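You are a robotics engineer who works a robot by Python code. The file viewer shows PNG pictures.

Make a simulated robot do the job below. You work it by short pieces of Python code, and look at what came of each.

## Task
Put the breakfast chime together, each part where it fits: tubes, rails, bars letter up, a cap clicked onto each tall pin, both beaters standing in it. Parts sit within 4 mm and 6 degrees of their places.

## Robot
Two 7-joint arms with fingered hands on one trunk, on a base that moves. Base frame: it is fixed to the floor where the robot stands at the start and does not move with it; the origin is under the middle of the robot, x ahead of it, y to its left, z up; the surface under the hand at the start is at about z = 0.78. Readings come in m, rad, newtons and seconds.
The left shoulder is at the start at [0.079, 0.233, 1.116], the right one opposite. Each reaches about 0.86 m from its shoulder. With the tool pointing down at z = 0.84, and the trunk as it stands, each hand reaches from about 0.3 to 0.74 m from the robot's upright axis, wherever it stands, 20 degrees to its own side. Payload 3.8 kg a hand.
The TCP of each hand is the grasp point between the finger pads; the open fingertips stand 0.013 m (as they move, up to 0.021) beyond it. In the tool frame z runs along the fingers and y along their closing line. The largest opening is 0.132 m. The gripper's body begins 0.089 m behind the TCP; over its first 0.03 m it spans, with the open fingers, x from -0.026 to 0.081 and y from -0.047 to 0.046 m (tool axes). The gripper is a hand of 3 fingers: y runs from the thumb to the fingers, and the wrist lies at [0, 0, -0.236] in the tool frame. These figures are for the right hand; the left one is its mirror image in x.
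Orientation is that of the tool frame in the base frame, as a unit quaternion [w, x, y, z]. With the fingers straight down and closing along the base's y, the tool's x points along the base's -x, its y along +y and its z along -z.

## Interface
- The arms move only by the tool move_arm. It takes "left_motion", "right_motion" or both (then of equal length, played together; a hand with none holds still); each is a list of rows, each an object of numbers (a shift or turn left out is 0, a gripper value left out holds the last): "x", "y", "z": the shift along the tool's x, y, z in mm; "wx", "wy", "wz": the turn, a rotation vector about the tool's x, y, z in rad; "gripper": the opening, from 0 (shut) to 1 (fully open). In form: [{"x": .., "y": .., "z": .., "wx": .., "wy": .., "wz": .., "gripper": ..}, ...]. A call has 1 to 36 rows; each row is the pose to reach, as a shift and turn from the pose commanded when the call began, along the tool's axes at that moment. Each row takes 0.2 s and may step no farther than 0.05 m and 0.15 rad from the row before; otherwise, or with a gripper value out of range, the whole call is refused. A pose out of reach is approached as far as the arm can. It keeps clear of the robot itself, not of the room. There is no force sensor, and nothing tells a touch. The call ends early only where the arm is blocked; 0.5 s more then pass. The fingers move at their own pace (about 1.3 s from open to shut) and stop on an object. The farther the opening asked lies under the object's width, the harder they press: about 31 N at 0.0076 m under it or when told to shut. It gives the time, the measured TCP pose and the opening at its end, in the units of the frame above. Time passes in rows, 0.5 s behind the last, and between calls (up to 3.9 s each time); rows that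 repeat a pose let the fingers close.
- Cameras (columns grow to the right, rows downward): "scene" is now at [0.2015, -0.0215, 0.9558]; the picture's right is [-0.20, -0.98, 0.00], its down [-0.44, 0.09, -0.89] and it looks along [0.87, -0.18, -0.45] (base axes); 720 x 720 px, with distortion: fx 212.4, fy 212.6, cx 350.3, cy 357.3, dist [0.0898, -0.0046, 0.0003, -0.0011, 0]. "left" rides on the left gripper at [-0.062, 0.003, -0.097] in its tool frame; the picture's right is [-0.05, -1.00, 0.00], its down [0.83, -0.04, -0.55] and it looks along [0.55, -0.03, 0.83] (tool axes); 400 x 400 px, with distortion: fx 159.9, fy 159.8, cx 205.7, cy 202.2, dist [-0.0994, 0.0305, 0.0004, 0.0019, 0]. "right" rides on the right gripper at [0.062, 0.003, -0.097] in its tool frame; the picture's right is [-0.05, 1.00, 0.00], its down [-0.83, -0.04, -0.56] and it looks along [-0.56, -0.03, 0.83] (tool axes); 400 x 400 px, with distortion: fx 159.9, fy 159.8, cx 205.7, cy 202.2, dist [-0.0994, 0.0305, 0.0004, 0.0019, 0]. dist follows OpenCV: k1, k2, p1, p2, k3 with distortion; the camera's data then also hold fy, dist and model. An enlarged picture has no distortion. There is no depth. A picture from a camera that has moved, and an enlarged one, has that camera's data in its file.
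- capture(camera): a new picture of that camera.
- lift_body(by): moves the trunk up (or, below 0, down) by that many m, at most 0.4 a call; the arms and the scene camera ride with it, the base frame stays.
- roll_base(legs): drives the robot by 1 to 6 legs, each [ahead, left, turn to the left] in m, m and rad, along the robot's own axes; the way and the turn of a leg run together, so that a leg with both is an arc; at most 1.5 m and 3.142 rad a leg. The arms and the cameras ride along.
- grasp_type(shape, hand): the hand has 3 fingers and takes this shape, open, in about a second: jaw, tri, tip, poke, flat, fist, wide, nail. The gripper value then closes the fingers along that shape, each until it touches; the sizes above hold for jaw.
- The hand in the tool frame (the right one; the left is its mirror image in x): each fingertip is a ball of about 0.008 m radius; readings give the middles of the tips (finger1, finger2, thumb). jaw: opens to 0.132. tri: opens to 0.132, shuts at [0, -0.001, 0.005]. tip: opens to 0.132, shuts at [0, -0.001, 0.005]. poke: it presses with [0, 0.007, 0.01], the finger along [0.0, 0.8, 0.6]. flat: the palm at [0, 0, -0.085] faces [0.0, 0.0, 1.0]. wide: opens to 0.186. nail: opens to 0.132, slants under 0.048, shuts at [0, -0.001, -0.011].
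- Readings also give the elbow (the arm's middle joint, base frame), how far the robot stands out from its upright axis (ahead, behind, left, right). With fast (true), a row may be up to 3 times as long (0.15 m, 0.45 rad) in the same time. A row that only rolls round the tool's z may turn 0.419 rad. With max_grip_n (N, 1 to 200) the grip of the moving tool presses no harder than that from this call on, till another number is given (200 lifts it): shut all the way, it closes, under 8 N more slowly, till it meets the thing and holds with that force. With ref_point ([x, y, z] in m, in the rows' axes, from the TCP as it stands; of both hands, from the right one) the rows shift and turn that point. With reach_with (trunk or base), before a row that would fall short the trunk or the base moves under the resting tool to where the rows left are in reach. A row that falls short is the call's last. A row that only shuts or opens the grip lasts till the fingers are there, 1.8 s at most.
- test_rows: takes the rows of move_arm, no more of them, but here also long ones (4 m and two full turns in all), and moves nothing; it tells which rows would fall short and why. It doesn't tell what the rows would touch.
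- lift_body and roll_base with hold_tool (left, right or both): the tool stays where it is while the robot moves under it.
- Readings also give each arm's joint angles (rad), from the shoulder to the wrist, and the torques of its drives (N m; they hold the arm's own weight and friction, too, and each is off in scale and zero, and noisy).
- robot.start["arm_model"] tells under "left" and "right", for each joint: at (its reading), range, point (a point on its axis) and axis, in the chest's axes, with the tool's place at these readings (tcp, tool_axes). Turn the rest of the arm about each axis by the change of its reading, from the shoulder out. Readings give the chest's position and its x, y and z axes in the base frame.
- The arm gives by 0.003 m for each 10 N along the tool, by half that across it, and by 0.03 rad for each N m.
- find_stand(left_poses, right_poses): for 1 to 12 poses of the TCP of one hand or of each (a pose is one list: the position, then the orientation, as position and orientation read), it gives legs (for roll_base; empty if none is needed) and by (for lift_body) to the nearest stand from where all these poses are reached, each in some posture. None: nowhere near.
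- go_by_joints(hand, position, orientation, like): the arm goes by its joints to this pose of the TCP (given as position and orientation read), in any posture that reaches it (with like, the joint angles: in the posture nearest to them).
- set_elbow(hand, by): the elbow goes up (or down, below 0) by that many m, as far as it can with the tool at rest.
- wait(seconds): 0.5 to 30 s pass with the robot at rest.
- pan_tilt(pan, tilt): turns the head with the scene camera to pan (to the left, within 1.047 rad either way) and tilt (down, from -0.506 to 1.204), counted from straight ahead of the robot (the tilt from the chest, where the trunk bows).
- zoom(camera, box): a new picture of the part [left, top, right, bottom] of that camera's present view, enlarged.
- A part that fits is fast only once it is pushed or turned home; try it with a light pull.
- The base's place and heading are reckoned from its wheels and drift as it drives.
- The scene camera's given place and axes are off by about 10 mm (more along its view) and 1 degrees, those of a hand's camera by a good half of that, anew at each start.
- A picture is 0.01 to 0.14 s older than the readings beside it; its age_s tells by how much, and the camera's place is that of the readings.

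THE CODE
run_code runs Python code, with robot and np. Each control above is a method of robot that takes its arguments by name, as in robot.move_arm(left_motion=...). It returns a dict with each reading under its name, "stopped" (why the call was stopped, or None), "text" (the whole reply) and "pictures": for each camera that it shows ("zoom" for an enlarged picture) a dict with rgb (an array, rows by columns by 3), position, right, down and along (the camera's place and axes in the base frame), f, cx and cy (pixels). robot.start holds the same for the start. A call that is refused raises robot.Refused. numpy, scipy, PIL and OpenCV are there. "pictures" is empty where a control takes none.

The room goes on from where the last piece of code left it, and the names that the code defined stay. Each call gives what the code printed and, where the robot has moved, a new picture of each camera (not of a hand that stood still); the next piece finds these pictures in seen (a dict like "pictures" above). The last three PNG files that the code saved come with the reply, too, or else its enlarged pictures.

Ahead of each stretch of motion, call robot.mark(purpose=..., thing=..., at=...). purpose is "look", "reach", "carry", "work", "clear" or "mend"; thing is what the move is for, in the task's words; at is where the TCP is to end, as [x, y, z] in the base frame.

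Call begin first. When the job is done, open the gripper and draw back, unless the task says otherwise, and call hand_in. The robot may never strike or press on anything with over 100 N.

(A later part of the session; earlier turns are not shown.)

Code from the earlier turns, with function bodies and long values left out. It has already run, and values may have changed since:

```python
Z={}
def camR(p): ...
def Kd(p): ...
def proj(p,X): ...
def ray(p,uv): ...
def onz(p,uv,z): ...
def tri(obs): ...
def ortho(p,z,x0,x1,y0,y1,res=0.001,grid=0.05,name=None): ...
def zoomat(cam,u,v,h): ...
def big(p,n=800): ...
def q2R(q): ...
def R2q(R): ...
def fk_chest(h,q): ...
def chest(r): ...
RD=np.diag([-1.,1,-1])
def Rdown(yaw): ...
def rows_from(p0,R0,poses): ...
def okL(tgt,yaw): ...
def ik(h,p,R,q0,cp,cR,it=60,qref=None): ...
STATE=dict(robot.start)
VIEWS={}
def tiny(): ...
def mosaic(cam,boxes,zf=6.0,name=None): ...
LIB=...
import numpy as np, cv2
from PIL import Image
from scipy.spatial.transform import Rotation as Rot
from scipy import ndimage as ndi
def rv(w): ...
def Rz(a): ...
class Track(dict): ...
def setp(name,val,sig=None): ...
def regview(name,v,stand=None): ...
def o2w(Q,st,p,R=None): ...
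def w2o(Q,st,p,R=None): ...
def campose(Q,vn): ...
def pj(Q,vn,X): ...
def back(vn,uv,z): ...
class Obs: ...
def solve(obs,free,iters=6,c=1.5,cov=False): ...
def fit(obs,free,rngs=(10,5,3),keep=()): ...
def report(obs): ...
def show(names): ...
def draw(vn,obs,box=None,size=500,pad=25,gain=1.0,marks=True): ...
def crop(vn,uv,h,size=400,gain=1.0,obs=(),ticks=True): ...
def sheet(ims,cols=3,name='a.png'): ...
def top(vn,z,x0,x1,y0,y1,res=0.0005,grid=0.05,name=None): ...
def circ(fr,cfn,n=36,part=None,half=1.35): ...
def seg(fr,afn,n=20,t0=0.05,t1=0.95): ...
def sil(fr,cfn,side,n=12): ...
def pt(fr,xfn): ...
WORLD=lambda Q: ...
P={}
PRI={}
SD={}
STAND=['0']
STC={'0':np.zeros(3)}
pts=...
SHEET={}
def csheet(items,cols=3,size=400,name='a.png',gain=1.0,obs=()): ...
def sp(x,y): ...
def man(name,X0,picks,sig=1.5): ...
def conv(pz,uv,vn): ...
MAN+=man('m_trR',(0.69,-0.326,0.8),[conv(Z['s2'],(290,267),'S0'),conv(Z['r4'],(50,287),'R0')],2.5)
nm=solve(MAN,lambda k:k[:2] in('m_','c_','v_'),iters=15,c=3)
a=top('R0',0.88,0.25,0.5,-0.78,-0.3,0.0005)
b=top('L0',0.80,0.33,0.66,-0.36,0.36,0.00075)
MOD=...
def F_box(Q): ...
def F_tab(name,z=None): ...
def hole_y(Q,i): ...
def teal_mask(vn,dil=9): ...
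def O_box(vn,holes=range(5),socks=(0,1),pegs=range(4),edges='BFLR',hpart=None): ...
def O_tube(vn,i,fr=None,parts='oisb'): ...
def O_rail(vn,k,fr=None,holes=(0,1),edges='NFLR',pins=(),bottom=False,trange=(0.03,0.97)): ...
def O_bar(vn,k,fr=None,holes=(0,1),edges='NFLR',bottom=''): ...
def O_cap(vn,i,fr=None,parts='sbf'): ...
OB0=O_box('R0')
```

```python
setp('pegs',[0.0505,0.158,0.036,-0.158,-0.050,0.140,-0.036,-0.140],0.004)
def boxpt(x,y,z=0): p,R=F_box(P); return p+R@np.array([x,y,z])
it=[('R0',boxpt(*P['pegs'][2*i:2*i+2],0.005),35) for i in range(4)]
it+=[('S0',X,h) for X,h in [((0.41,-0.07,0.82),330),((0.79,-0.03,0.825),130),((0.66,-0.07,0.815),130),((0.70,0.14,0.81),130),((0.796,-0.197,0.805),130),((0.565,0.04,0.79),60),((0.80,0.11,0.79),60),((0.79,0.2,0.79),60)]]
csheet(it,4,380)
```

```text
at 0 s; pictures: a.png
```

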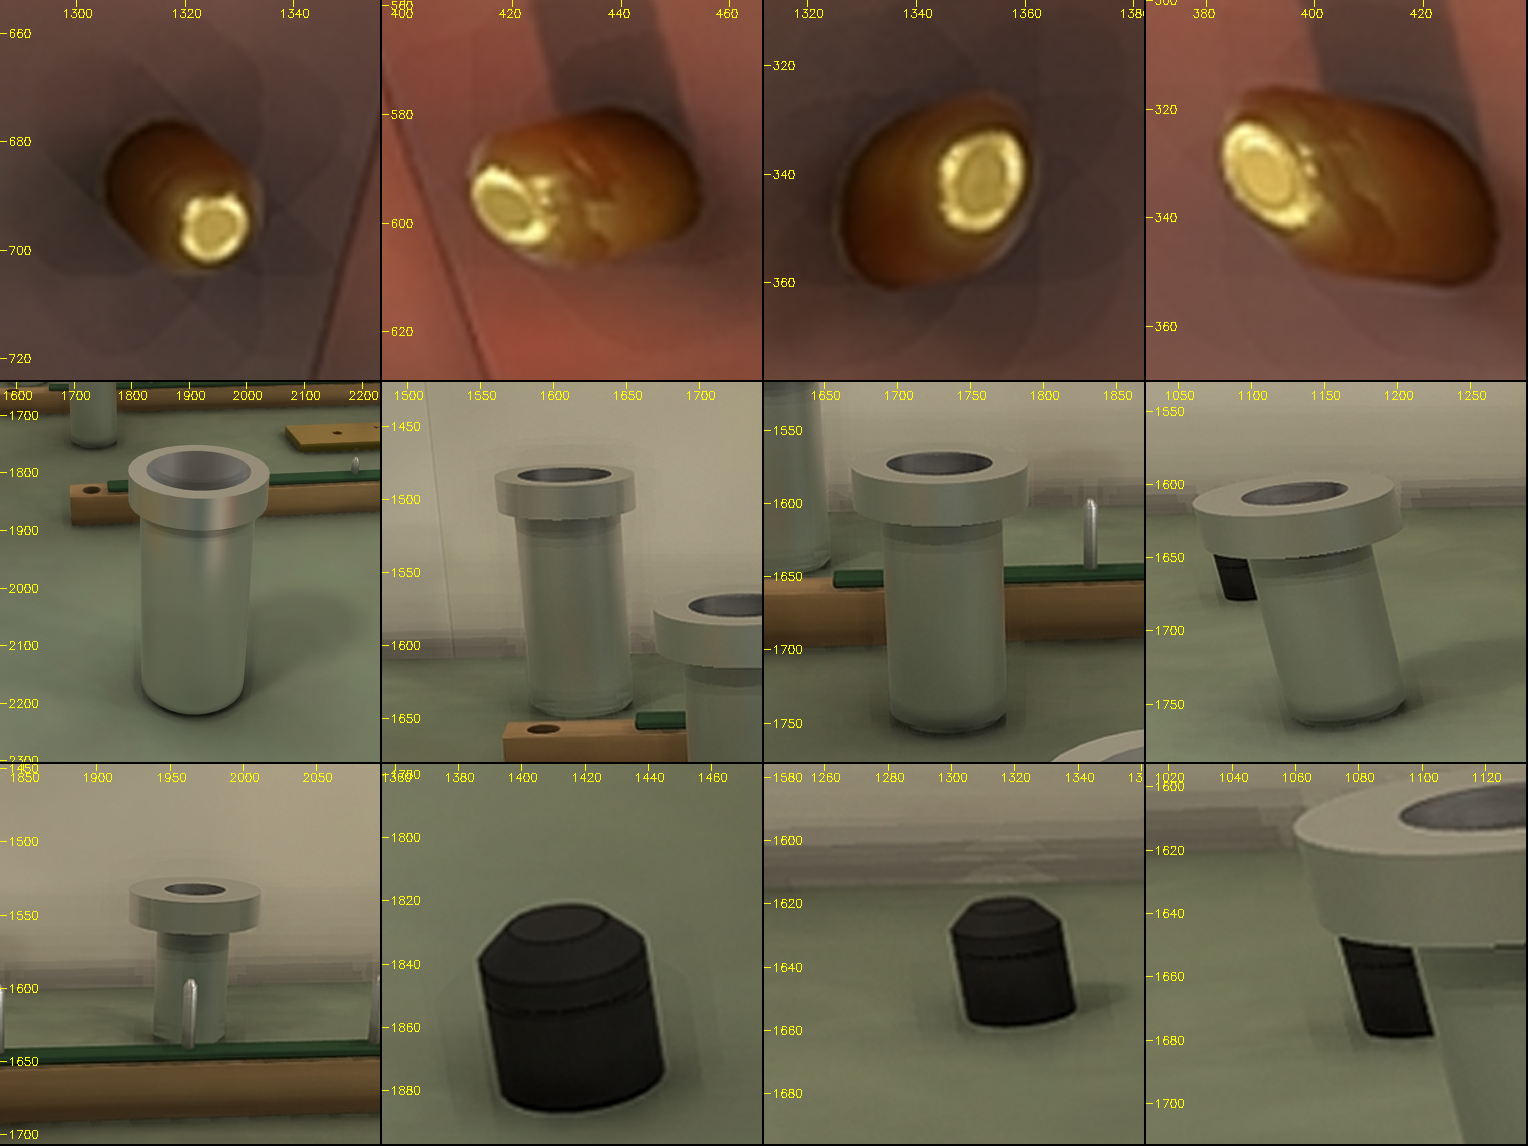

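```python
MOD+=r'''
def O_peg(vn,i,parts='sbt'):
    o=[]; G=lambda Q:(Q['pegs'][2*i],Q['pegs'][2*i+1])
    if 's' in parts:
        for sd in(-1,1): o.append(Obs(vn,sil(F_box,lambda Q:G(Q)+(0.0005,0.007,Q['pegd'][0]),sd,6),tag='peg%d sil'%i,sig=1.5))
    if 'b' in parts: o.append(Obs(vn,circ(F_box,lambda Q:G(Q)+(0,Q['pegd'][0]),14,'near',1.4),tag='peg%d base'%i))
    return o
'''
exec(MOD); open('mod.py','w').write(MOD)
OB0=O_box('R0',pegs=())
for i in range(4): OB0+=O_peg('R0',i)
for i,q in enumerate([(215,228),(508,204),(981,180),(1264,172)]):
    vn,uv=sp(*q); OB0.append(Obs(vn,pt(F_box,lambda Q,i=i:(Q['pegs'][2*i],Q['pegs'][2*i+1],Q['pegd'][1])),uv,0.7,'pegtip%d'%i))
setp('tc',[0.021,0.010,0.002],[0.002,0.002,0.001]); setp('tr',[0.0175,0.016,0.0145,0.013,0.0115],0.001); setp('tH',[0.09,0.08,0.07,0.06,0.05],0.01); setp('tb',[0.0,0.001],0.001)
TP=[];picks={0:((565,475),(580,716)),1:((198,470),(195,714)),2:((939,463),(947,731)),3:((1294,492),(1350,723)),4:((195,889),None)}
for i,(a,b) in picks.items():
    setp('t%d'%i,[(0.79,-0.03),(0.405,-0.07),(0.66,-0.07),(0.70,0.14),(0.796,-0.197)][i])
    vn,uv=sp(*a); TP.append(Obs(vn,pt(F_tab('t%d'%i),lambda Q,i=i:(0,0,Q['tH'][i])),uv,1.5,'t%d topc'%i))
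    if b:
        vn,uv=sp(*b); f=circ(F_tab('t%d'%i),lambda Q,i=i:(0,0,0,Q['tr'][i]-0.001),3,'near',0.1)
        TP.append(Obs(vn,lambda Q,c,f=f:f(Q,c)[1:2],uv,3,'t%d botp'%i))
for i,o in [(4,MAN[16]),(1,MAN[18])]:
    TP.append(Obs(o.vn,pt(F_tab('t%d'%i),lambda Q,i=i:(0,0,Q['tH'][i])),o.e,2,'t%d topc'%i))
setp('cap',[0.007,0.012,0.004,0.015],0.002)
for i,(X,q) in enumerate([((0.565,0.04),(583,1111)),((0.80,0.11),(1020,1026)),((0.79,0.2),(1412,1037))]):
    setp('k%d'%i,X); vn,uv=sp(*q); f=circ(F_tab('k%d'%i),lambda Q:(0,0,0,Q['cap'][0]),3,'near',0.1)
    TP.append(Obs(vn,lambda Q,c,f=f:f(Q,c)[1:2],uv,3,'k%d botp'%i))
fit(OB0,['box','bdim','hpos','hr','sock','pegs','pegd'],(5,3))
show(['pegs','pegd'])
nm=solve(TP,['t0','t1','t2','t3','t4','tH','zt','k0','k1','k2'],iters=20,c=5); report(TP); show(nm)
a=top('R0',0.787,0.5,0.86,-0.75,-0.12,0.0006)
sheet([a],1)
```

```text
pegs [ 0.0508  0.1572  0.0354 -0.1569 -0.0499  0.1391 -0.0362 -0.1386] +- [0.0001 0.0001 0.0001 0.0002 0.0001 0.0001 0.0001 0.0001]
pegd [0.004  0.0128] +- [0.0001 0.0003]
S0 t0 topc 2 [-0.5 -0.1]
S0 t0 botp 2 [2.1 0.3]
S0 t1 topc 2 [0.9 0.2]
S0 t1 botp 2 [-6.9 -0.3]
S0 t2 topc 2 [-0.3 -0. ]
S0 t2 botp 2 [1.2 0.1]
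S0 t3 topc 2 [-0.3  0. ]
S0 t3 botp 2 [ 1.2 -0.2]
S0 t4 topc 2 [-0.1 -0.1]
R0 t4 topc 2 [-0.1 -0.2]
L0 t1 topc 2 [1.9 0.6]
S0 k0 botp 2 [-0. -0.]
S0 k1 botp 2 [-0. -0.]
S0 k2 botp 2 [-0. -0.]
zt [0.7772] +- [0.0009]
tH [0.0728 0.0837 0.0654 0.0555 0.0491] +- [0.0011 0.0009 0.001  0.001  0.0012]
t0 [ 0.8164 -0.0306] +- [0.006  0.0006]
t1 [ 0.4025 -0.0697] +- [0.0007 0.0003]
t2 [ 0.6618 -0.067 ] +- [0.004  0.0007]
t3 [0.6918 0.1424] +- [0.0042 0.0014]
t4 [ 0.7959 -0.1973] +- [0.0018 0.0007]
k0 [0.5649 0.0413] +- [0.0029 0.0009]
k1 [0.8155 0.1061] +- [0.006  0.0017]
k2 [0.8008 0.1976] +- [0.0057 0.0022]
at 0 s; pictures: a.png
```

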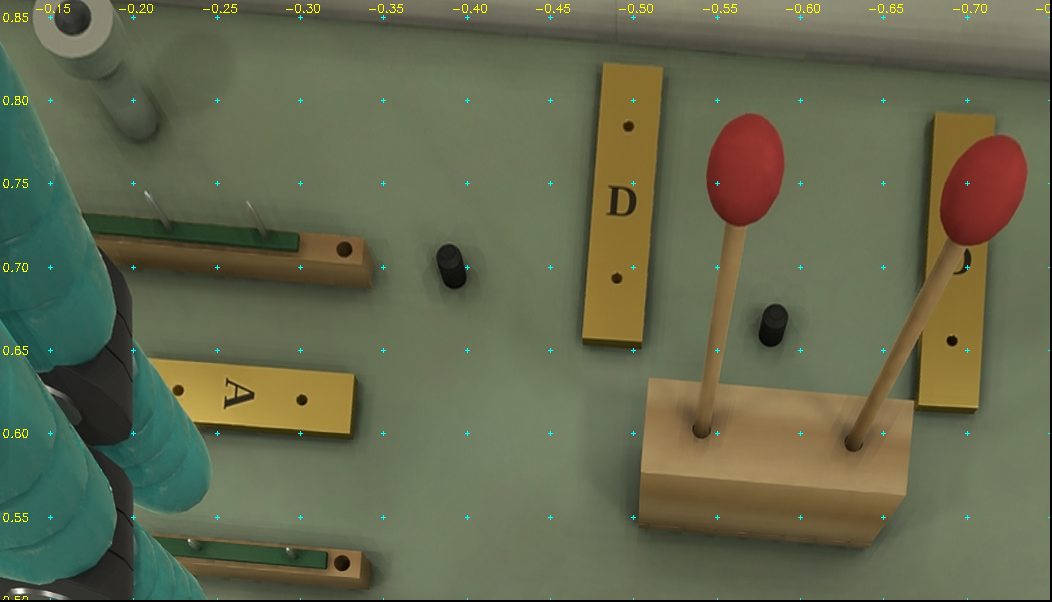

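```python
P['t0'],P['t1']=P['t1'].copy(),P['t0'].copy(); setp('tH',[0.0837,0.0728,0.0654,0.0555,0.0491],0.01)
setp('hb',0.88-P['zt'][0],0.005)
setp('rS',[0.5308,-0.1898,-0.090]); setp('rT',[0.7135,-0.172,-0.08]); setp('rdS',[0.149,0.139]); setp('rdT',[0.167,0.157]); setp('rw',[0.008,0.017,0.0046,0.020],[0.002,0.003,0.001,0.003])
setp('pinS',[0,0.0565,0.009],[0.003,0.001,0.003]); setp('pinT',[0,0.0565,0.02],[0.003,0.001,0.003]); setp('pinr',0.002,0.0005)
setp('bw',[0.018,0.006,0.003],[0.002,0.002,0.001]); setp('zrack',0.018,0.01)
setp('bA',[0.6245,-0.263,-np.pi/2-0.08]); setp('bdA',[0.069,0.038]); setp('bD',[0.743,-0.494,-0.07]); setp('bdD',[0.084,0.046]); setp('bC',[0.708,-0.694,-0.06+np.pi]); setp('bdC',[0.089,0.049])
setp('bE',[0.433,0.081,-0.09]); setp('bdE',[0.077,0.0425]); setp('bG',[0.453,0.302,-0.09]); setp('bdG',[0.072,0.04])
setp('k3',[0.702,-0.390]); setp('k4',[0.664,-0.583])
OT=O_tube('S0',0,parts='oiksbc')+O_tube('L0',0,parts='oi')
for i in (1,2,3): OT+=O_tube('S0',i,parts='fksbc')
OT+=O_tube('S0',4,parts='fkc')+O_tube('R0',4,parts='oi')
OR=O_rail('L0','S')+O_rail('R0','S',edges='NFR',trange=(0.7,0.97))+O_rail('R0','T',holes=(1,),edges='NFR',trange=(0.6,0.97))
OBar=O_bar('L0','A',edges='NFR')+O_bar('R0','A',holes=(1,),edges='F')+O_bar('R0','D')+O_bar('R0','C',holes=(0,),edges='NFL')+O_bar('L0','E')+O_bar('L0','G')
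OK=O_cap('S0',0,parts='sbt')+O_cap('S0',1,parts='sbt')+O_cap('R0',3,parts='sb')+O_cap('R0',4,parts='sb')+O_cap('R0',0,parts='sb')
fit(OT,['t0','t1','t2','t3','t4','tH','tc','tr','tb'],(10,5,3))
fit(OR,['rS','rT','rdS','rw'],(10,5,3))
fit(OBar,['bA','bD','bC','bE','bG','bdA','bdD','bdC','bdE','bdG','bw'],(12,6,3))
fit(OK,['k0','k1','k3','k4','cap'],(8,4,3))
show(['t0','t1','t2','t3','t4','tH','tc','tr','tb','rS','rT','rdS','rw','bA','bD','bC','bE','bG','bdA','bdD','bdC','bdE','bdG','bw','k0','k1','k3','k4','cap'])
OS=O_rail('S0','S',edges='NLR',bottom=True,pins=(2,3,4))+O_rail('S0','T',edges='NLR',bottom=True,pins=(1,2,3,4))+O_bar('S0','A',bottom='R')+O_bar('S0','D',bottom='N')+O_bar('S0','E',bottom='N')
sheet([draw('S0',OT+OK+OS,[900,1430,2900,2250],size=1500),draw('R0',OT+OR+OBar+OK,[700,780,2088,1260],size=1500)],1)
```

```text
t0 [ 0.4019 -0.0695] +- [0.0001 0.    ]
t1 [ 0.8077 -0.0304] +- [0.0016 0.0001]
t2 [ 0.6591 -0.0668] +- [0.001  0.0001]
t3 [0.6858 0.1403] +- [0.0011 0.0004]
t4 [ 0.7973 -0.1974] +- [0.0004 0.0002]
tH [0.0843 0.0744 0.066  0.0567 0.049 ] +- [0.0001 0.0003 0.0003 0.0003 0.0001]
tc [0.0215 0.01   0.0021] +- [0.     0.0001 0.0001]
tr [0.0181 0.0161 0.0152 0.0134 0.0116] +- [0.     0.0001 0.0001 0.0001 0.0004]
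tb [0.0002 0.0029] +- [0.0005 0.0005]
rS [ 0.5309 -0.1897 -0.0897] +- [0.0001 0.0001 0.0005]
rT [ 0.7182 -0.1738 -0.0943] +- [0.0005 0.0002 0.0043]
rdS [0.1501 0.1389] +- [0.0001 0.0001]
rw [0.0079 0.0171 0.0045 0.02  ] +- [0.0001 0.0001 0.0001 0.003 ]
bA [ 0.6244 -0.2621 -1.6518] +- [0.0001 0.0001 0.0013]
bD [ 0.7417 -0.4934 -0.0765] +- [0.0002 0.0001 0.0028]
bC [ 0.7067 -0.6953  3.0835] +- [0.0002 0.0003 0.0049]
bE [ 0.4337  0.08   -0.0906] +- [0.0001 0.0001 0.0017]
bG [ 0.4536  0.3004 -0.0925] +- [0.0001 0.0001 0.0018]
bdA [0.0679 0.0375] +- [0.0001 0.0001]
bdD [0.0833 0.0461] +- [0.0002 0.0003]
bdC [0.0887 0.0488] +- [0.0002 0.0004]
bdE [0.0768 0.0424] +- [0.0001 0.0001]
bdG [0.0717 0.0396] +- [0.0001 0.0001]
bw [0.018  0.0071 0.0031] +- [0.0001 0.0001 0.    ]
k0 [0.5637 0.0408] +- [0.0001 0.0001]
k1 [0.8154 0.1056] +- [0.0005 0.0001]
k3 [ 0.7031 -0.3899] +- [0.0003 0.0002]
k4 [ 0.6675 -0.5844] +- [0.0003 0.0002]
cap [0.0074 0.012  0.0066 0.0156] +- [0.0001 0.002  0.001  0.0004]
at 0 s; pictures: a.png
```

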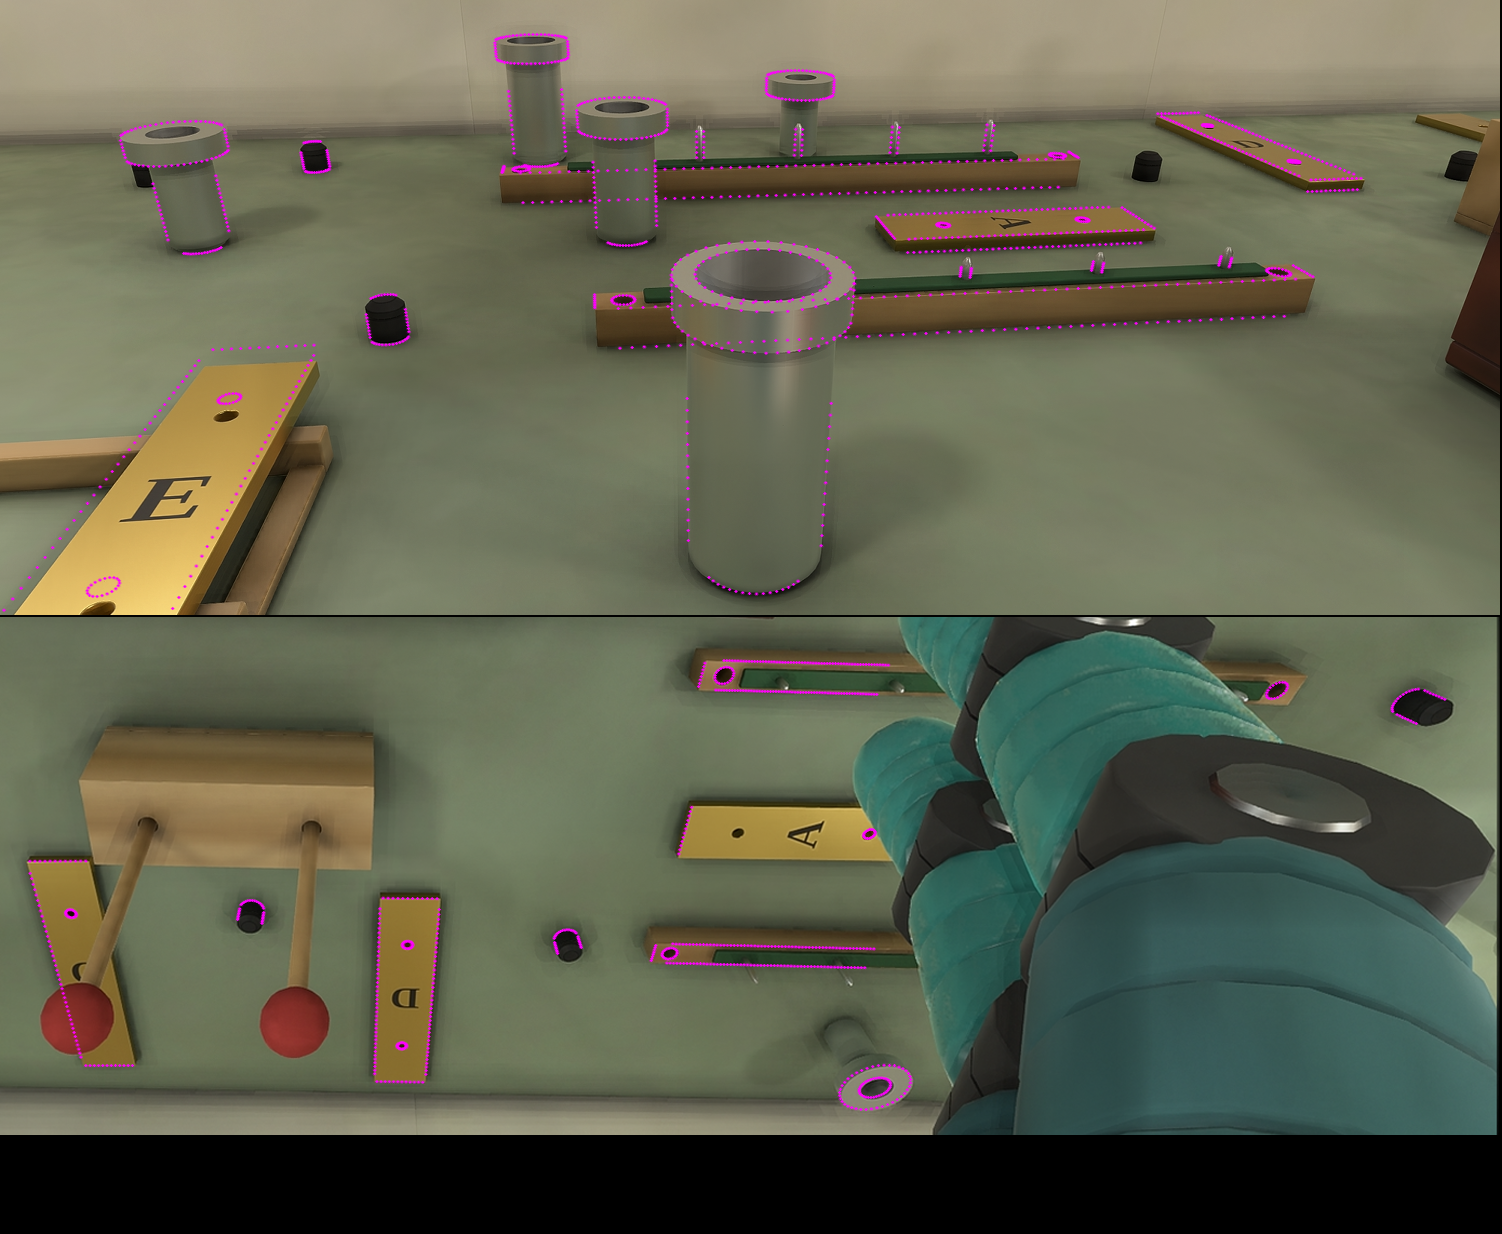

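```python
OEs=[o for o in OS if o.tag.startswith('bE')]
P['zrack'][0]=0.012
OE=[o for o in OBar if o.tag[:2] in('bE','bG')]
fit(OE+OEs,['bE','bG','bdE','bdG','zrack'],(20,10,5))
OSb=O_box('S0',holes=(),socks=(),pegs=(),edges='L')+O_peg('S0',0,'s')
OSb+=[Obs('S0',seg(F_box,lambda Q:[(Q['bdim'][0],Q['bdim'][1],0),(Q['bdim'][0],Q['bdim'][1],-Q['hb'][0]+0.012)],30),tag='corner')]
OLb=O_box('L0',holes=(0,),socks=(0,),pegs=(),edges='L')
ALL0=OB0+OT+OR+OBar+OK+OS+OSb+OLb
MANk=[o for o in MAN if o.tag in('m_corn',)]
for o in MANk: o.fn=pt(F_box,lambda Q:(Q['bdim'][0],Q['bdim'][1],0))
notst=lambda k:k!='st_0'
nm=fit(ALL0,notst,(5,3,2.5),keep=MANk)
show([k for k in nm])
bad=[o for o in ALL0 if not o.point and len(o.idx) and np.median(np.abs(o.res(P)))>0.9]; report(bad)
tiny()
```

```text
c_left [ 0.0008  0.0066 -0.0011  0.0003  0.0014 -0.0004] +- [0.003  0.0028 0.0027 0.0018 0.003  0.0041]
c_right [-0.0005  0.0034  0.0046 -0.0006 -0.0014  0.0086] +- [0.0031 0.0028 0.0028 0.0016 0.003  0.0041]
c_scene [-0.0069  0.0091  0.0017  0.0084  0.0078 -0.0031] +- [0.0031 0.0028 0.0031 0.0015 0.0045 0.0026]
v_R0 [-0.      0.0001  0.0001 -0.     -0.0001  0.0003] +- [0.0007 0.0007 0.0007 0.0015 0.0015 0.0015]
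v_L0 [ 0.      0.0002 -0.      0.      0.0001 -0.    ] +- [0.0007 0.0007 0.0007 0.0015 0.0015 0.0015]
v_S0 [-0.0001  0.0001  0.      0.0001  0.0001 -0.    ] +- [0.0007 0.0007 0.0007 0.0015 0.0015 0.0015]
zt [0.7792] +- [0.0029]
hb [0.1005] +- [0.0006]
box [ 0.3469 -0.5436 -0.1173] +- [0.0031 0.0033 0.0048]
bdim [0.0854 0.2061] +- [0.0005 0.0012]
hpos [ 0.0001 -0.0001  0.0563] +- [0.0001 0.0001 0.0003]
hr [0.0186 0.0171 0.0156 0.0141 0.0126] +- [0.0001 0.0001 0.0001 0.0001 0.0001]
sock [-0.      0.189   0.0072  0.001 ] +- [0.0001 0.0011 0.0001 0.0002]
pegs [ 0.0508  0.1568  0.0353 -0.1568 -0.0498  0.1387 -0.0362 -0.1387] +- [0.0003 0.0009 0.0003 0.0009 0.0003 0.0008 0.0002 0.0008]
pegd [0.0039 0.0129] +- [0.0001 0.0003]
tc [0.0216 0.01   0.002 ] +- [0.0001 0.0001 0.0001]
tr [0.0181 0.0162 0.0152 0.0134 0.0119] +- [0.0001 0.0001 0.0001 0.0001 0.0003]
tH [0.0825 0.0742 0.0653 0.0561 0.0493] +- [0.0005 0.0005 0.0005 0.0004 0.0003]
tb [-0.0001  0.0019] +- [0.0005 0.0005]
t0 [ 0.4025 -0.0687] +- [0.0029 0.0029]
t1 [ 0.8118 -0.0299] +- [0.0041 0.0036]
t2 [ 0.6611 -0.0663] +- [0.0034 0.0032]
t3 [0.688  0.1412] +- [0.0039 0.0038]
t4 [ 0.7975 -0.1967] +- [0.0036 0.0033]
cap [0.0075 0.012  0.0045 0.016 ] +- [0.0001 0.002  0.0009 0.0004]
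k0 [0.5645 0.0412] +- [0.0032 0.0033]
k1 [0.8184 0.1065] +- [0.0042 0.004 ]
rS [ 0.5318 -0.189  -0.0903] +- [0.0029 0.0028 0.0048]
rT [ 0.7189 -0.1726 -0.0968] +- [0.0034 0.0032 0.0051]
rdS [0.15   0.1389] +- [0.0009 0.0008]
rdT [0.168  0.1571] +- [0.001  0.0009]
rw [0.008  0.0159 0.0046 0.02  ] +- [0.0001 0.0001 0.0001 0.003 ]
pinS [-0.0001  0.0564  0.009 ] +- [0.0001 0.0003 0.003 ]
pinT [0.0001 0.0565 0.02  ] +- [0.0001 0.0003 0.003 ]
pinr [0.0019] +- [0.]
bw [0.0181 0.0057 0.0032] +- [0.0001 0.0001 0.    ]
zrack [0.0121] +- [0.0002]
bA [ 0.6257 -0.2617 -1.6524] +- [0.0031 0.0029 0.0049]
bdA [0.0679 0.0375] +- [0.0004 0.0002]
bD [ 0.7413 -0.4927 -0.0776] +- [0.0036 0.0035 0.0053]
bdD [0.0833 0.0459] +- [0.0005 0.0003]
bC [ 0.7056 -0.6937  3.0831] +- [0.004  0.0041 0.0068]
bdC [0.0883 0.0487] +- [0.0006 0.0005]
bE [ 0.4336  0.0825 -0.0892] +- [0.0032 0.0033 0.0049]
bdE [0.078  0.0431] +- [0.0005 0.0003]
bG [ 0.4537  0.3072 -0.0893] +- [0.0038 0.0042 0.0052]
bdG [0.0729 0.0403] +- [0.0004 0.0003]
k3 [ 0.7021 -0.3897] +- [0.0034 0.0032]
k4 [ 0.666  -0.5831] +- [0.0036 0.0036]
S0 t2 topfar 8 mean 1.53 mad 1.53
S0 t3 bot 16 mean 0.42 mad 1.27
L0 rS edgeN 60 mean -1.44 mad 1.51
S0 rS edgeN 50 mean -1.24 mad 1.26
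S0 rT edgeN 52 mean -2.55 mad 2.55
S0 bE hole1 20 mean 1.22 mad 1.22
S0 peg0 sil 6 mean -0.61 mad 1.02
at 0 s; pictures: t.png
```

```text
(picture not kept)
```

```python
from scipy.spatial.transform import Slerp
LOG=[]
def upd(r,quiet=False):
    for k,v in r.items():
        if k not in('pictures',): STATE[k]=v
    LOG.append({k:v for k,v in r.items() if k!='pictures'})
    EST.clear()
    if r.get('stopped'): print('STOPPED:',r['stopped'])
    return r
EST={}
def reading(h):
    return o2w(P,STAND[0],np.array(STATE[h+'_position']),q2R(STATE[h+'_orientation']))
def cur(h): return EST.get(h) or reading(h)
def ypr(R):
    M=R@RD.T; yaw=np.arctan2(M[1,0]-M[0,1],M[0,0]+M[1,1]); return np.degrees([yaw,*Rot.from_matrix(M@Rz(-yaw)).as_rotvec()[:2]])
def status(h):
    p,R=reading(h)
    print(h,'p',p.round(4),'yaw,tilt',ypr(R).round(2),'open',STATE[h+'_opening'],'q',np.round(STATE[h+'_joint angles'],2),'t',STATE['clock'])
    print('   tips',STATE[h+'_fingertips'],'tau',STATE[h+'_joint torques'],'chest',STATE['chest position'])
def plan(p0,R0,way,v=0.042,w=0.135,blend=0.04,ramp=2.0):
    """way: list of (p,R[,speed]); a smooth list of poses"""
    ps=[np.array(p0)]+[np.array(a[0],float) for a in way]; Rs=[R0]+[a[1] for a in way]; vs=[a[2] if len(a)>2 else v for a in way]
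    n=len(way); M=200; u=np.linspace(0,n,n*M+1)
    pos=np.stack([np.interp(u,range(n+1),[p[i] for p in ps]) for i in range(3)],1)
    for k in range(1,n):
        la,lb=np.linalg.norm(ps[k]-ps[k-1]),np.linalg.norm(ps[k+1]-ps[k])
        if min(la,lb)<1e-4: continue
        fa,fb=min(0.5,blend/la),min(0.5,blend/lb); A=ps[k]+(ps[k-1]-ps[k])*fa; B=ps[k]+(ps[k+1]-ps[k])*fb
        m=(u>=k-fa)&(u<=k+fb); t=np.where(u[m]<k,0.5*(u[m]-k+fa)/fa,0.5+0.5*(u[m]-k)/fb)[:,None]
        pos[m]=(1-t)**2*A+2*t*(1-t)*ps[k]+t*t*B
    rot=Slerp(range(n+1),Rot.from_matrix(np.array(Rs)))(u)
    dp=np.linalg.norm(np.diff(pos,axis=0),axis=1); dw=(rot[:-1].inv()*rot[1:]).magnitude()
    vv=np.array(vs)[np.minimum(u[:-1].astype(int),n-1)]
    sc=np.r_[0,np.cumsum(np.maximum(dp/vv,dw/w)+1e-9)]; Lr=sc[-1]
    ramp=min(ramp,max(Lr,0.5)); N=max(1,int(np.ceil(Lr+ramp-0.15)))
    tt=np.linspace(0,N,N*50+1); sp_=np.minimum(1,np.minimum(tt,N-tt)/min(ramp,N/2)); cs=np.r_[0,np.cumsum((sp_[1:]+sp_[:-1])/2)]; cs=cs/cs[-1]*Lr
    uu=np.interp(cs[50::50],sc,u); uu[-1]=n
    rr=Slerp(range(n+1),Rot.from_matrix(np.array(Rs)))(np.clip(uu,0,n)).as_matrix()
    return [(np.array([np.interp(x,u,pos[:,i]) for i in range(3)]),rr[j]) for j,x in enumerate(uu)],uu
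def go(h,way,grip=None,gfrom=0.0,test=True,dry=False,kw={},**k):
    p0,R0=cur(h); poses,uu=plan(p0,R0,way,**k)
    rows=rows_from(p0,R0,poses)
    if grip is not None:
        for r_,x in zip(rows,uu):
            if x>=gfrom: r_['gripper']=float(grip)
    assert len(rows)<=36,len(rows)
    if test or dry:
        t=robot.test_rows(**{h+'_motion':rows})['text']
        if dry: print(len(rows),t); return
        assert t.startswith('every'),t
    r=upd(robot.move_arm(**{h+'_motion':rows},**kw)); status(h); return r
def grip(h,g,force=None,n=1):
    keep=dict(EST)
    r=upd(robot.move_arm(**{h+'_motion':[dict(gripper=float(g))]*n},**({} if force is None else dict(max_grip_n=force)))); status(h); return r
def mark(purpose,thing,at): robot.mark(purpose=purpose,thing=thing,at=[round(float(x),4) for x in w2o(P,STAND[0],np.array(at,float))])
def look(cam,name,X=None,zf=6,pad=8,boxes=None):
    """tiles round the 3D point sets in X (or the whole picture)"""
    if boxes is None:
        if X is None: boxes=[(0,0,400,400) if cam!='scene' else (0,0,720,720)]
        else:
            b=robot.capture(camera=cam)['pictures'][cam]; regview('_tmp',dict(b,cam=cam)); pc,Rc=campose(P,'_tmp')
            bb=dict(b,position=pc,right=Rc[:,0],down=Rc[:,1],along=Rc[:,2]); boxes=[]
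            for G in X:
                uv=proj(bb,G); uv=uv[(np.abs(uv)<3000).all(1)]
                if len(uv): boxes.append((uv[:,0].min()-pad,uv[:,1].min()-pad,uv[:,0].max()+pad,uv[:,1].max()+pad))
    v=mosaic(cam,boxes,zf,name); regview(name,v)
    if cam!='scene': teal_mask(name)
    return v
D=np.radians
t0=P['t0']; ztop=P['zt'][0]+P['tH'][0]
hov=np.array([t0[0],t0[1],ztop+0.045])
mark('reach','the largest tube',[t0[0],t0[1],ztop+0.001])
go('left',[((0.42,-0.048,0.99),Rdown(D(50)))],grip=0.55)
look('left','L1',boxes=[(0,0,400,290)],zf=4.5)
Image.fromarray(cv2.resize(VIEWS['L1']['rgb'],None,fx=0.5,fy=0.5,interpolation=cv2.INTER_AREA)).save('a.png')
```

```text
left p [ 0.4202 -0.0467  0.9897] yaw,tilt [49.95  0.1   0.05] open 0.073 q [ 2.25  0.64 -1.34  1.7  -1.25  1.57  0.85] t 2.3
   tips [[-0.0121, 0.0437, 0.006], [0.0117, 0.0432, 0.0058], [-0.0001, -0.0455, 0.0043]] tau [14.64, 4.68, 7.21, -1.04, -0.04, -0.02, -0.2] chest [0.0332, -0.0007, 1.1003]
at 2 s; pictures: scene, left, a.png
```

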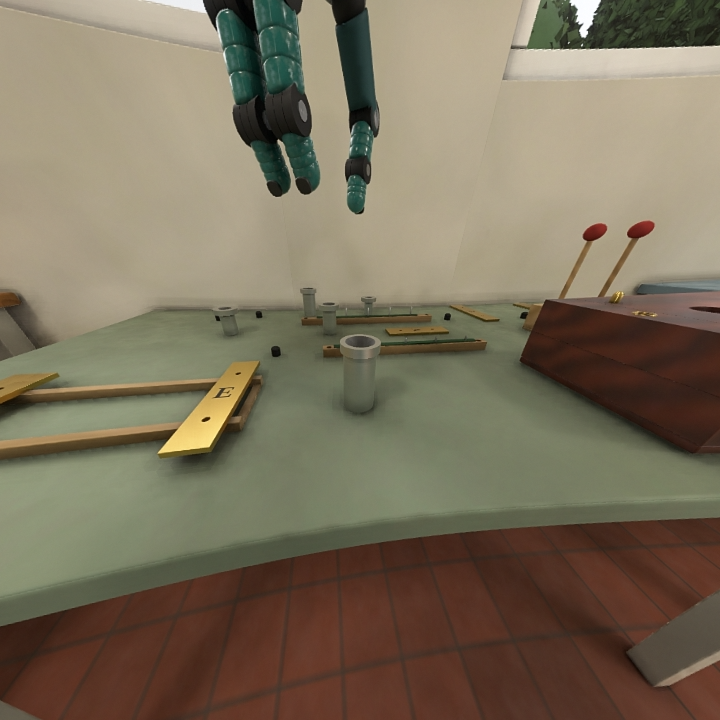

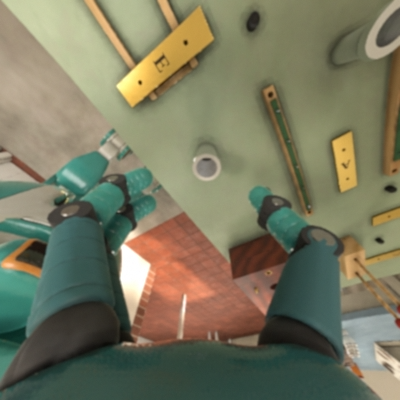

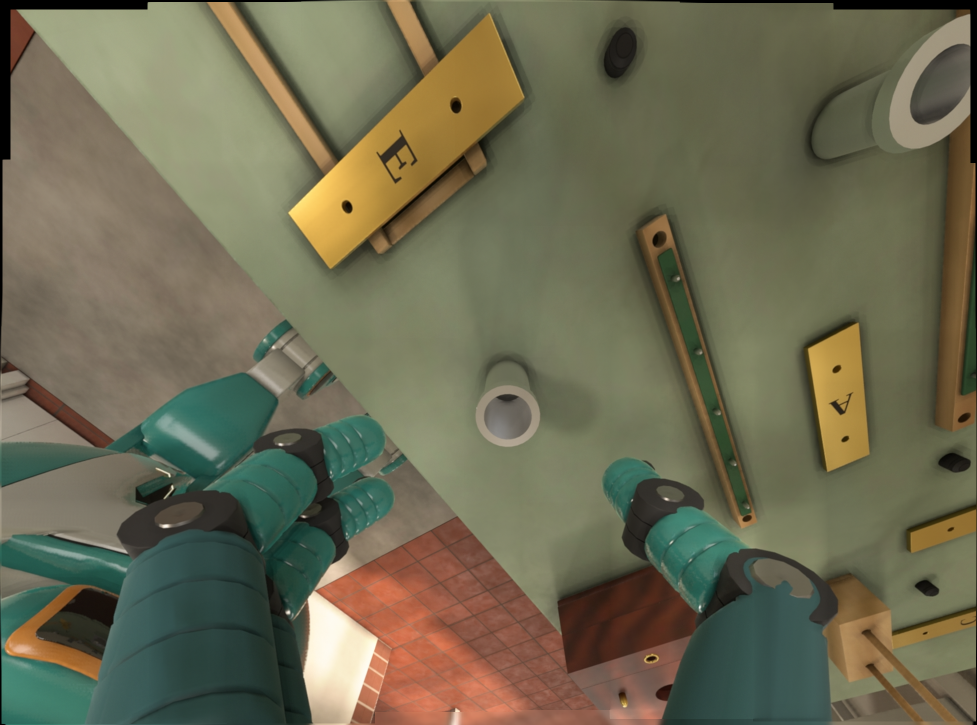

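```python
ALL=ALL0+MANk
def prefit(vn,obs,rngs=(20,10,5),extra=()):
    k='v_'+vn; old=PRI[k]; PRI[k]=(old[0],np.array([0.005]*3+[0.008]*3))
    fit(obs,[k]+list(extra),rngs); PRI[k]=old
def adjust(new=(),rngs=(3,),iters=4):
    for o in new: o.measure(rngs[-1])
    ALL.extend(new); return solve(ALL,notst,iters=iters,c=1.0)
def badrep(obs,th=0.9): report([o for o in obs if not o.point and (not len(o.idx) or np.median(np.abs(o.res(P)))>th)])
O1=O_tube('L1',0,parts='oi')+O_rail('L1','S',edges='FL')+O_bar('L1','E')+O_bar('L1','A')+O_box('L1',holes=(),socks=(0,),pegs=(),edges='')+O_rail('L1','T',holes=(1,),edges='')+O_tube('L1',2,parts='oi')
prefit('L1',O1); print(P['v_L1'])
adjust(O1); show(['c_left','c_right','c_scene','v_L0','v_L1','zt','t0','t2','box']); badrep(O1)
a=draw('L1',O1,size=900)
Image.fromarray(a).save('a.png')
```

```text
[-0.0018 -0.0029 -0.0013  0.0026  0.0011  0.0012]
c_left [ 0.0034  0.0038 -0.0023  0.0008  0.001   0.0017] +- [0.0012 0.0016 0.0022 0.0013 0.0027 0.0039]
c_right [-0.0017  0.0054  0.0062 -0.0003 -0.0024  0.01  ] +- [0.0024 0.0023 0.0025 0.0016 0.0029 0.004 ]
c_scene [-0.0055  0.0071  0.0052  0.0083  0.0097 -0.0023] +- [0.0017 0.0025 0.0019 0.0015 0.0043 0.0025]
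v_L0 [ 0.0002  0.0004 -0.0001 -0.0006 -0.0001 -0.0004] +- [0.0007 0.0006 0.0006 0.0011 0.0011 0.0011]
v_L1 [-0.0001 -0.0003  0.0001  0.0007  0.0002  0.0005] +- [0.0007 0.0006 0.0006 0.0011 0.0011 0.0011]
zt [0.7798] +- [0.0027]
t0 [ 0.4056 -0.0712] +- [0.0011 0.0011]
t2 [ 0.6627 -0.0692] +- [0.0016 0.0015]
box [ 0.3492 -0.545  -0.119 ] +- [0.0024 0.0026 0.0046]
at 2 s; pictures: a.png
```

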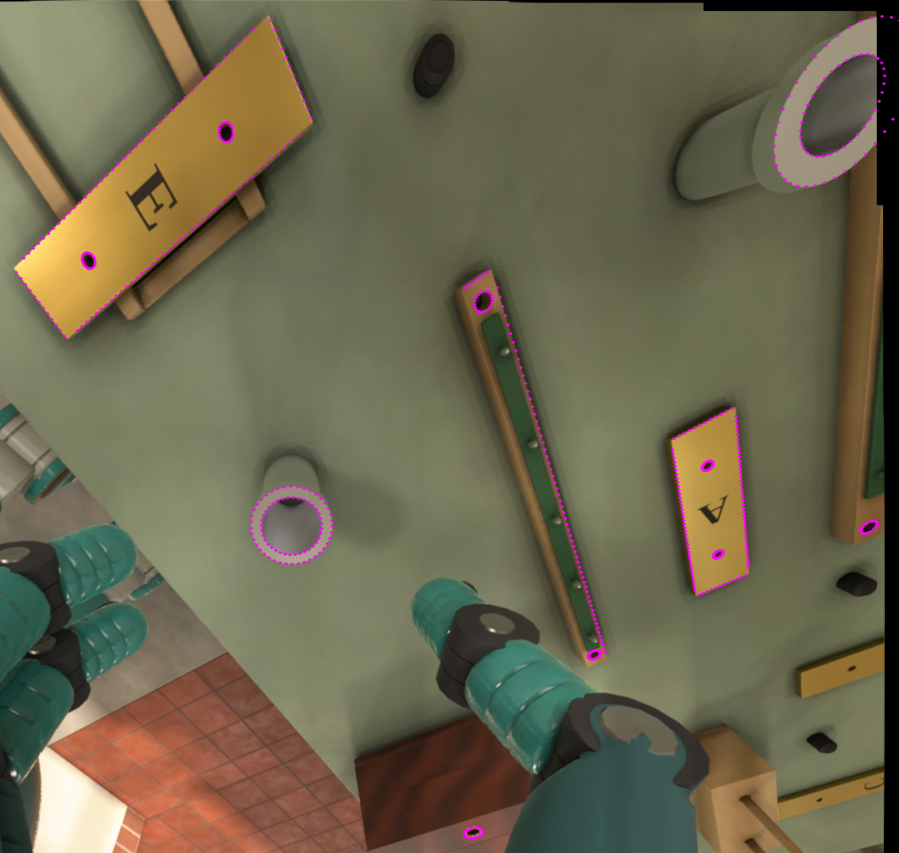

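```python
def tips(h,st=None):
    st=st or STATE; p,R=o2w(P,STAND[0],np.array(st[h+'_position']),q2R(st[h+'_orientation']))
    return p+np.array(st[h+'_fingertips'])@R.T
look('scene','S1',[tips('left')],pad=25); VIEWS['S1']['same']='S0'
t0=P['t0']; ztop=P['zt'][0]+P['tH'][0]
go('left',[((t0[0],t0[1],ztop+0.028),Rdown(D(105)))])
look('left','L2',boxes=[(0,0,400,260)],zf=4.5)
look('scene','S2',[np.vstack([tips('left'),[t0[0],t0[1],ztop-0.01]])],pad=20); VIEWS['S2']['same']='S0'
for vn in ['S0','S1','S2']: print(VIEWS[vn]['position'],VIEWS[vn]['along'])
a=cv2.resize(VIEWS['L2']['rgb'],None,fx=0.45,fy=0.45,interpolation=cv2.INTER_AREA)
def O_tips(vn,h,st=None):
    T=tips(h,st); o=[]
    for t in T:
        def f(Q,cam,t=t):
            d=t-cam; d/=np.linalg.norm(d); a=np.cross(d,[0,0,1]); a/=np.linalg.norm(a); b=np.cross(d,a); an=np.linspace(0,2*np.pi,24,endpoint=False)
            return t+0.008*(np.cos(an)[:,None]*a+np.sin(an)[:,None]*b)
        o.append(Obs(vn,f,closed=True))
    return o
b=draw('S2',O_tips('S2','left')+O_tube('S2',0,parts='oc'),size=700,pad=60)
sheet([a,b],2)
```

```text
left p [ 0.4058 -0.0718  0.8912] yaw,tilt [105.02   0.07   0.09] open 0.073 q [ 2.19  0.53 -1.53  1.73 -1.35  1.35  1.89] t 4.6
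   tips [[-0.0121, 0.0437, 0.006], [0.0117, 0.0432, 0.0058], [-0.0001, -0.0455, 0.0043]] tau [15.62, 5.6, 7.32, -0.28, 0.1, 0.02, -0.17] chest [0.0329, -0.0002, 1.1018]
[ 0.2015 -0.0215  0.9558] [ 0.8722 -0.1822 -0.454 ]
[ 0.2015 -0.0215  0.9558] [ 0.8722 -0.1822 -0.454 ]
[ 0.2017 -0.0215  0.9569] [ 0.8722 -0.1822 -0.454 ]
at 5 s; pictures: scene, left, a.png
```

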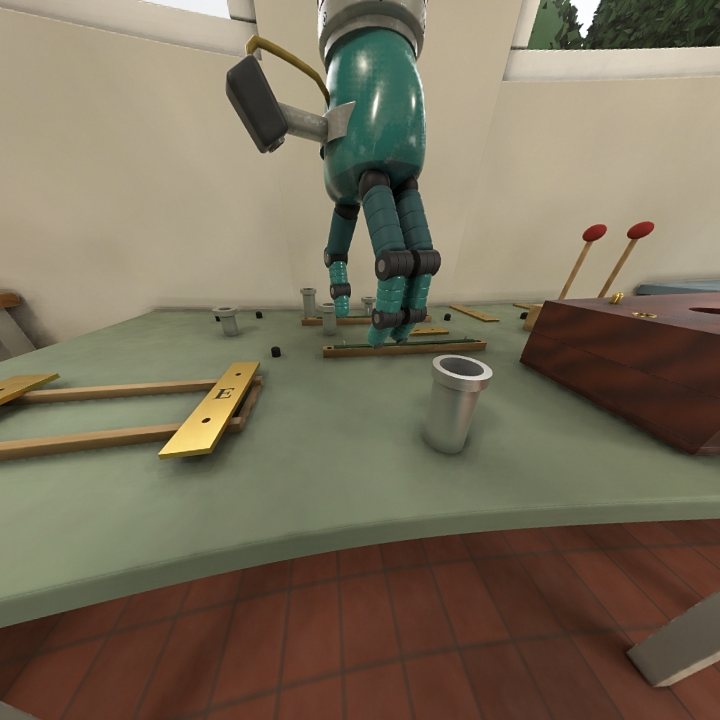

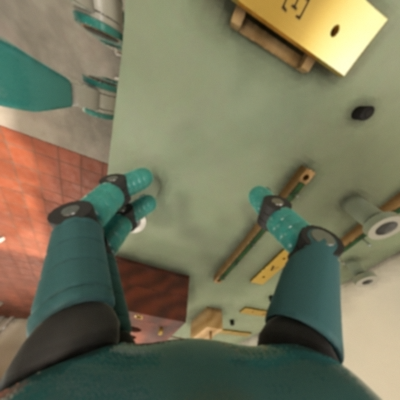

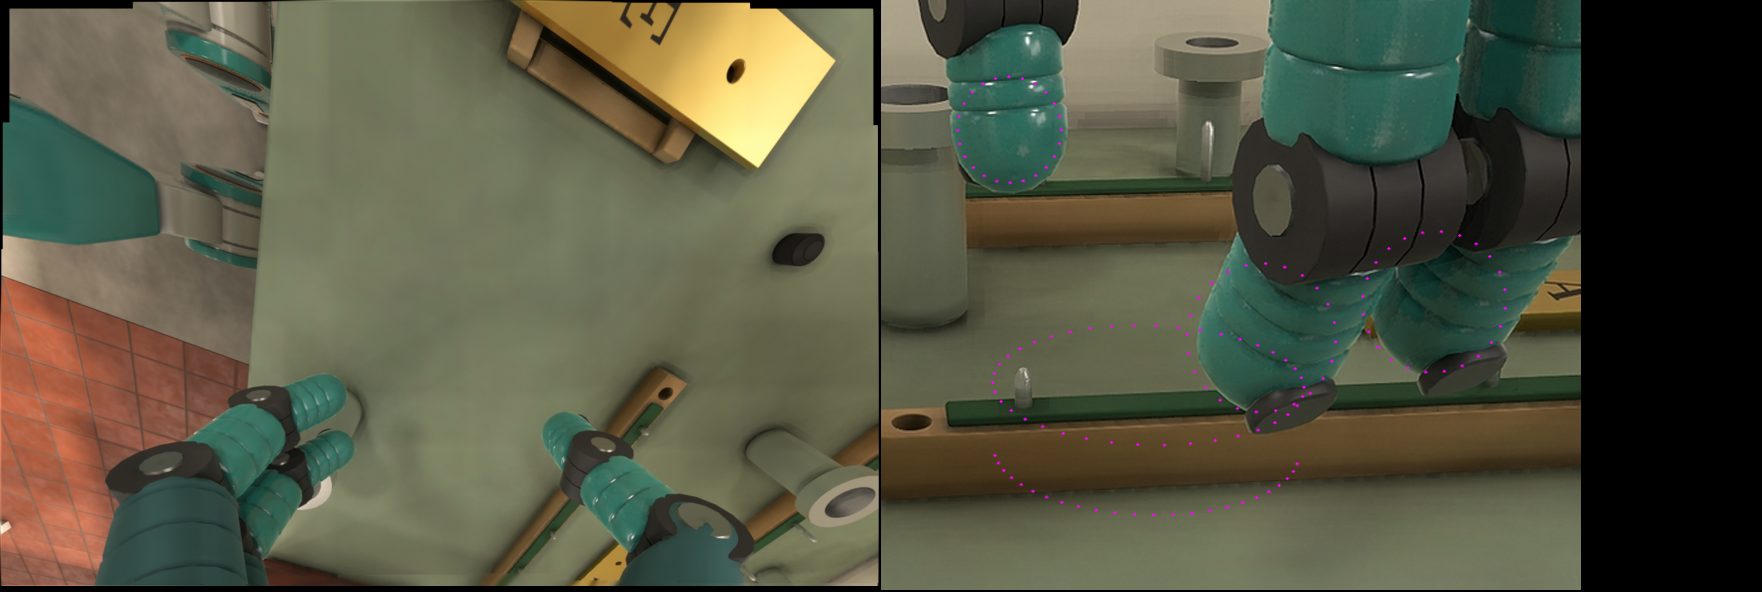

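```python
look('scene','S3',boxes=[(0,270,720,470)],zf=5); VIEWS['S3']['same']='S0'
teal_mask('S3')
b=seen['scene']; 
P['t0old']=P['t0'].copy()
def retire(name):
    """a thing has moved: older observations keep its old place under another name"""
    new=name+'_old%d'%len([k for k in P if k.startswith(name+'_old')]); P[new]=P[name].copy()
    class Alias(dict):
        def __init__(s,Q): s.Q=Q
        def __getitem__(s,k): return s.Q[new if k==name else k]
    for o in ALL:
        T=Track(P); o.uv(T)
        if name in T.used: o.fn=(lambda Q,c,f=o.fn:f(Alias(Q),c))
del P['t0old']; retire('t0')
pc,Rc=campose(P,'S3'); bb=dict(b,position=pc,right=Rc[:,0],down=Rc[:,1],along=Rc[:,2])
X=onz(bb,(462,367),P['zt'][0]+P['tH'][0])[0]; print(X); P['t0'][:]=X[:2]
O3=O_tube('S3',0,parts='oiksbc'); fit(O3,['t0'],(25,12,5,3)); show(['t0']); report(O3)
O3b=sum([O_tube('S3',i,parts='fksc') for i in (1,2,3)],[])+O_cap('S3',0,parts='sbt')+O_cap('S3',1,parts='sbt')+O_cap('S3',3,parts='sbt')+O_rail('S3','S',edges='LR',bottom=True)+O_rail('S3','T',edges='LR',bottom=True)+O_bar('S3','A')+O_bar('S3','D')+O_bar('S3','E')+O_box('S3',holes=(),socks=(0,),pegs=(),edges='L')
O2=O_rail('L2','S',holes=(0,),edges='L')+O_bar('L2','E',holes=(0,),edges='FR')+O_tube('L2',2,parts='oi')+O_cap('L2',0,parts='sb')
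prefit('L2',O2); adjust(O2); show(['c_left','v_L2','t0']); badrep(O2)
sheet([draw('S3',O3+O3b,size=1500,pad=60)],1)
```

```text
[ 0.3371 -0.1396  0.8621]
t0 [ 0.3389 -0.1397] +- [0.0001 0.0001]
S3 t0 top 40 mean 0.07 mad 0.13
S3 t0 in 36 mean 0.18 mad 0.18
S3 t0 collar 24 mean 0.07 mad 0.13
S3 t0 csil 5 mean 0.50 mad 0.50
S3 t0 csil 6 mean -1.00 mad 1.00
S3 t0 sil 14 mean 0.37 mad 1.15
S3 t0 sil 14 mean 0.33 mad 0.35
S3 t0 bot 16 mean 0.31 mad 0.51
c_left [ 0.0038  0.0025 -0.0033  0.0014  0.0004  0.0023] +- [0.0007 0.0014 0.0021 0.0011 0.0027 0.0038]
v_L2 [-0.0003 -0.0003 -0.0004  0.0006 -0.0011  0.0008] +- [0.0006 0.0006 0.0006 0.0012 0.0011 0.0011]
t0 [ 0.3389 -0.1397] +- [0.0001 0.0001]
L2 rS edgeL 7 mean 1.40 mad 1.40
L2 bE hole0 20 mean 1.01 mad 1.01
at 5 s; pictures: a.png
```

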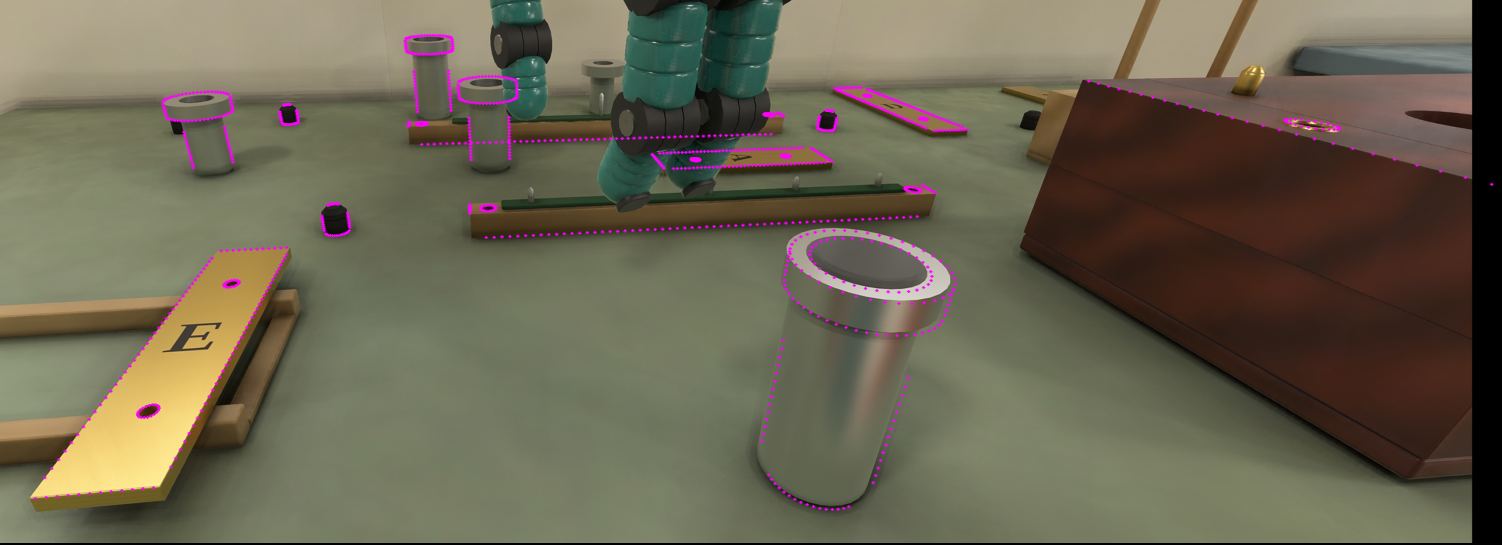

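```python
del VIEWS['S2']['same']; VIEWS['S3']['same']='S2'
def mount_of(vn):
    v=VIEWS[vn]; h=v['cam']; st=v['state']; R=q2R(st[h+'_orientation']); p=np.array(st[h+'_position'])
    return R.T@(v['position']-p), R.T@v['R0']
for vn in ['L0','L1','L2','R0']:
    a,b=mount_of(vn); print(vn,a,b[:,0],b[:,2])
    st=VIEWS[vn]['state']; h=VIEWS[vn]['cam']; c1,c2=chest(st); pp,RR_,_,_=fk_chest(h,st[h+'_joint angles']); print('   fk-read',c1+c2@pp-st[h+'_position'],' fk-cam',(c2@RR_).T@(VIEWS[vn]['position']-c1-c2@pp))
tiny()
```

```text
L0 [-0.0637  0.0054 -0.0979] [-0.0501 -0.9987 -0.0008] [ 0.5555 -0.0286  0.831 ]
   fk-read [-0.0002  0.0005 -0.0003]  fk-cam [-0.0637  0.0049 -0.0983]
L1 [-0.0633  0.0053 -0.0981] [-0.0521 -0.9986 -0.0018] [ 0.5545 -0.0305  0.8316]
   fk-read [-0.0001 -0.001  -0.0002]  fk-cam [-0.0643  0.0055 -0.0983]
L2 [-0.0629  0.0036 -0.0964] [-0.0545 -0.9985  0.0002] [ 0.5557 -0.0302  0.8308]
   fk-read [-0.0003  0.0001 -0.0003]  fk-cam [-0.0626  0.0033 -0.0968]
R0 [ 0.0634  0.0046 -0.0962] [-0.0526  0.9986 -0.0008] [-0.5533 -0.0284  0.8325]
   fk-read [-0.0012 -0.0001 -0.0015]  fk-cam [ 0.0623  0.0047 -0.0977]
at 5 s; pictures: t.png
```

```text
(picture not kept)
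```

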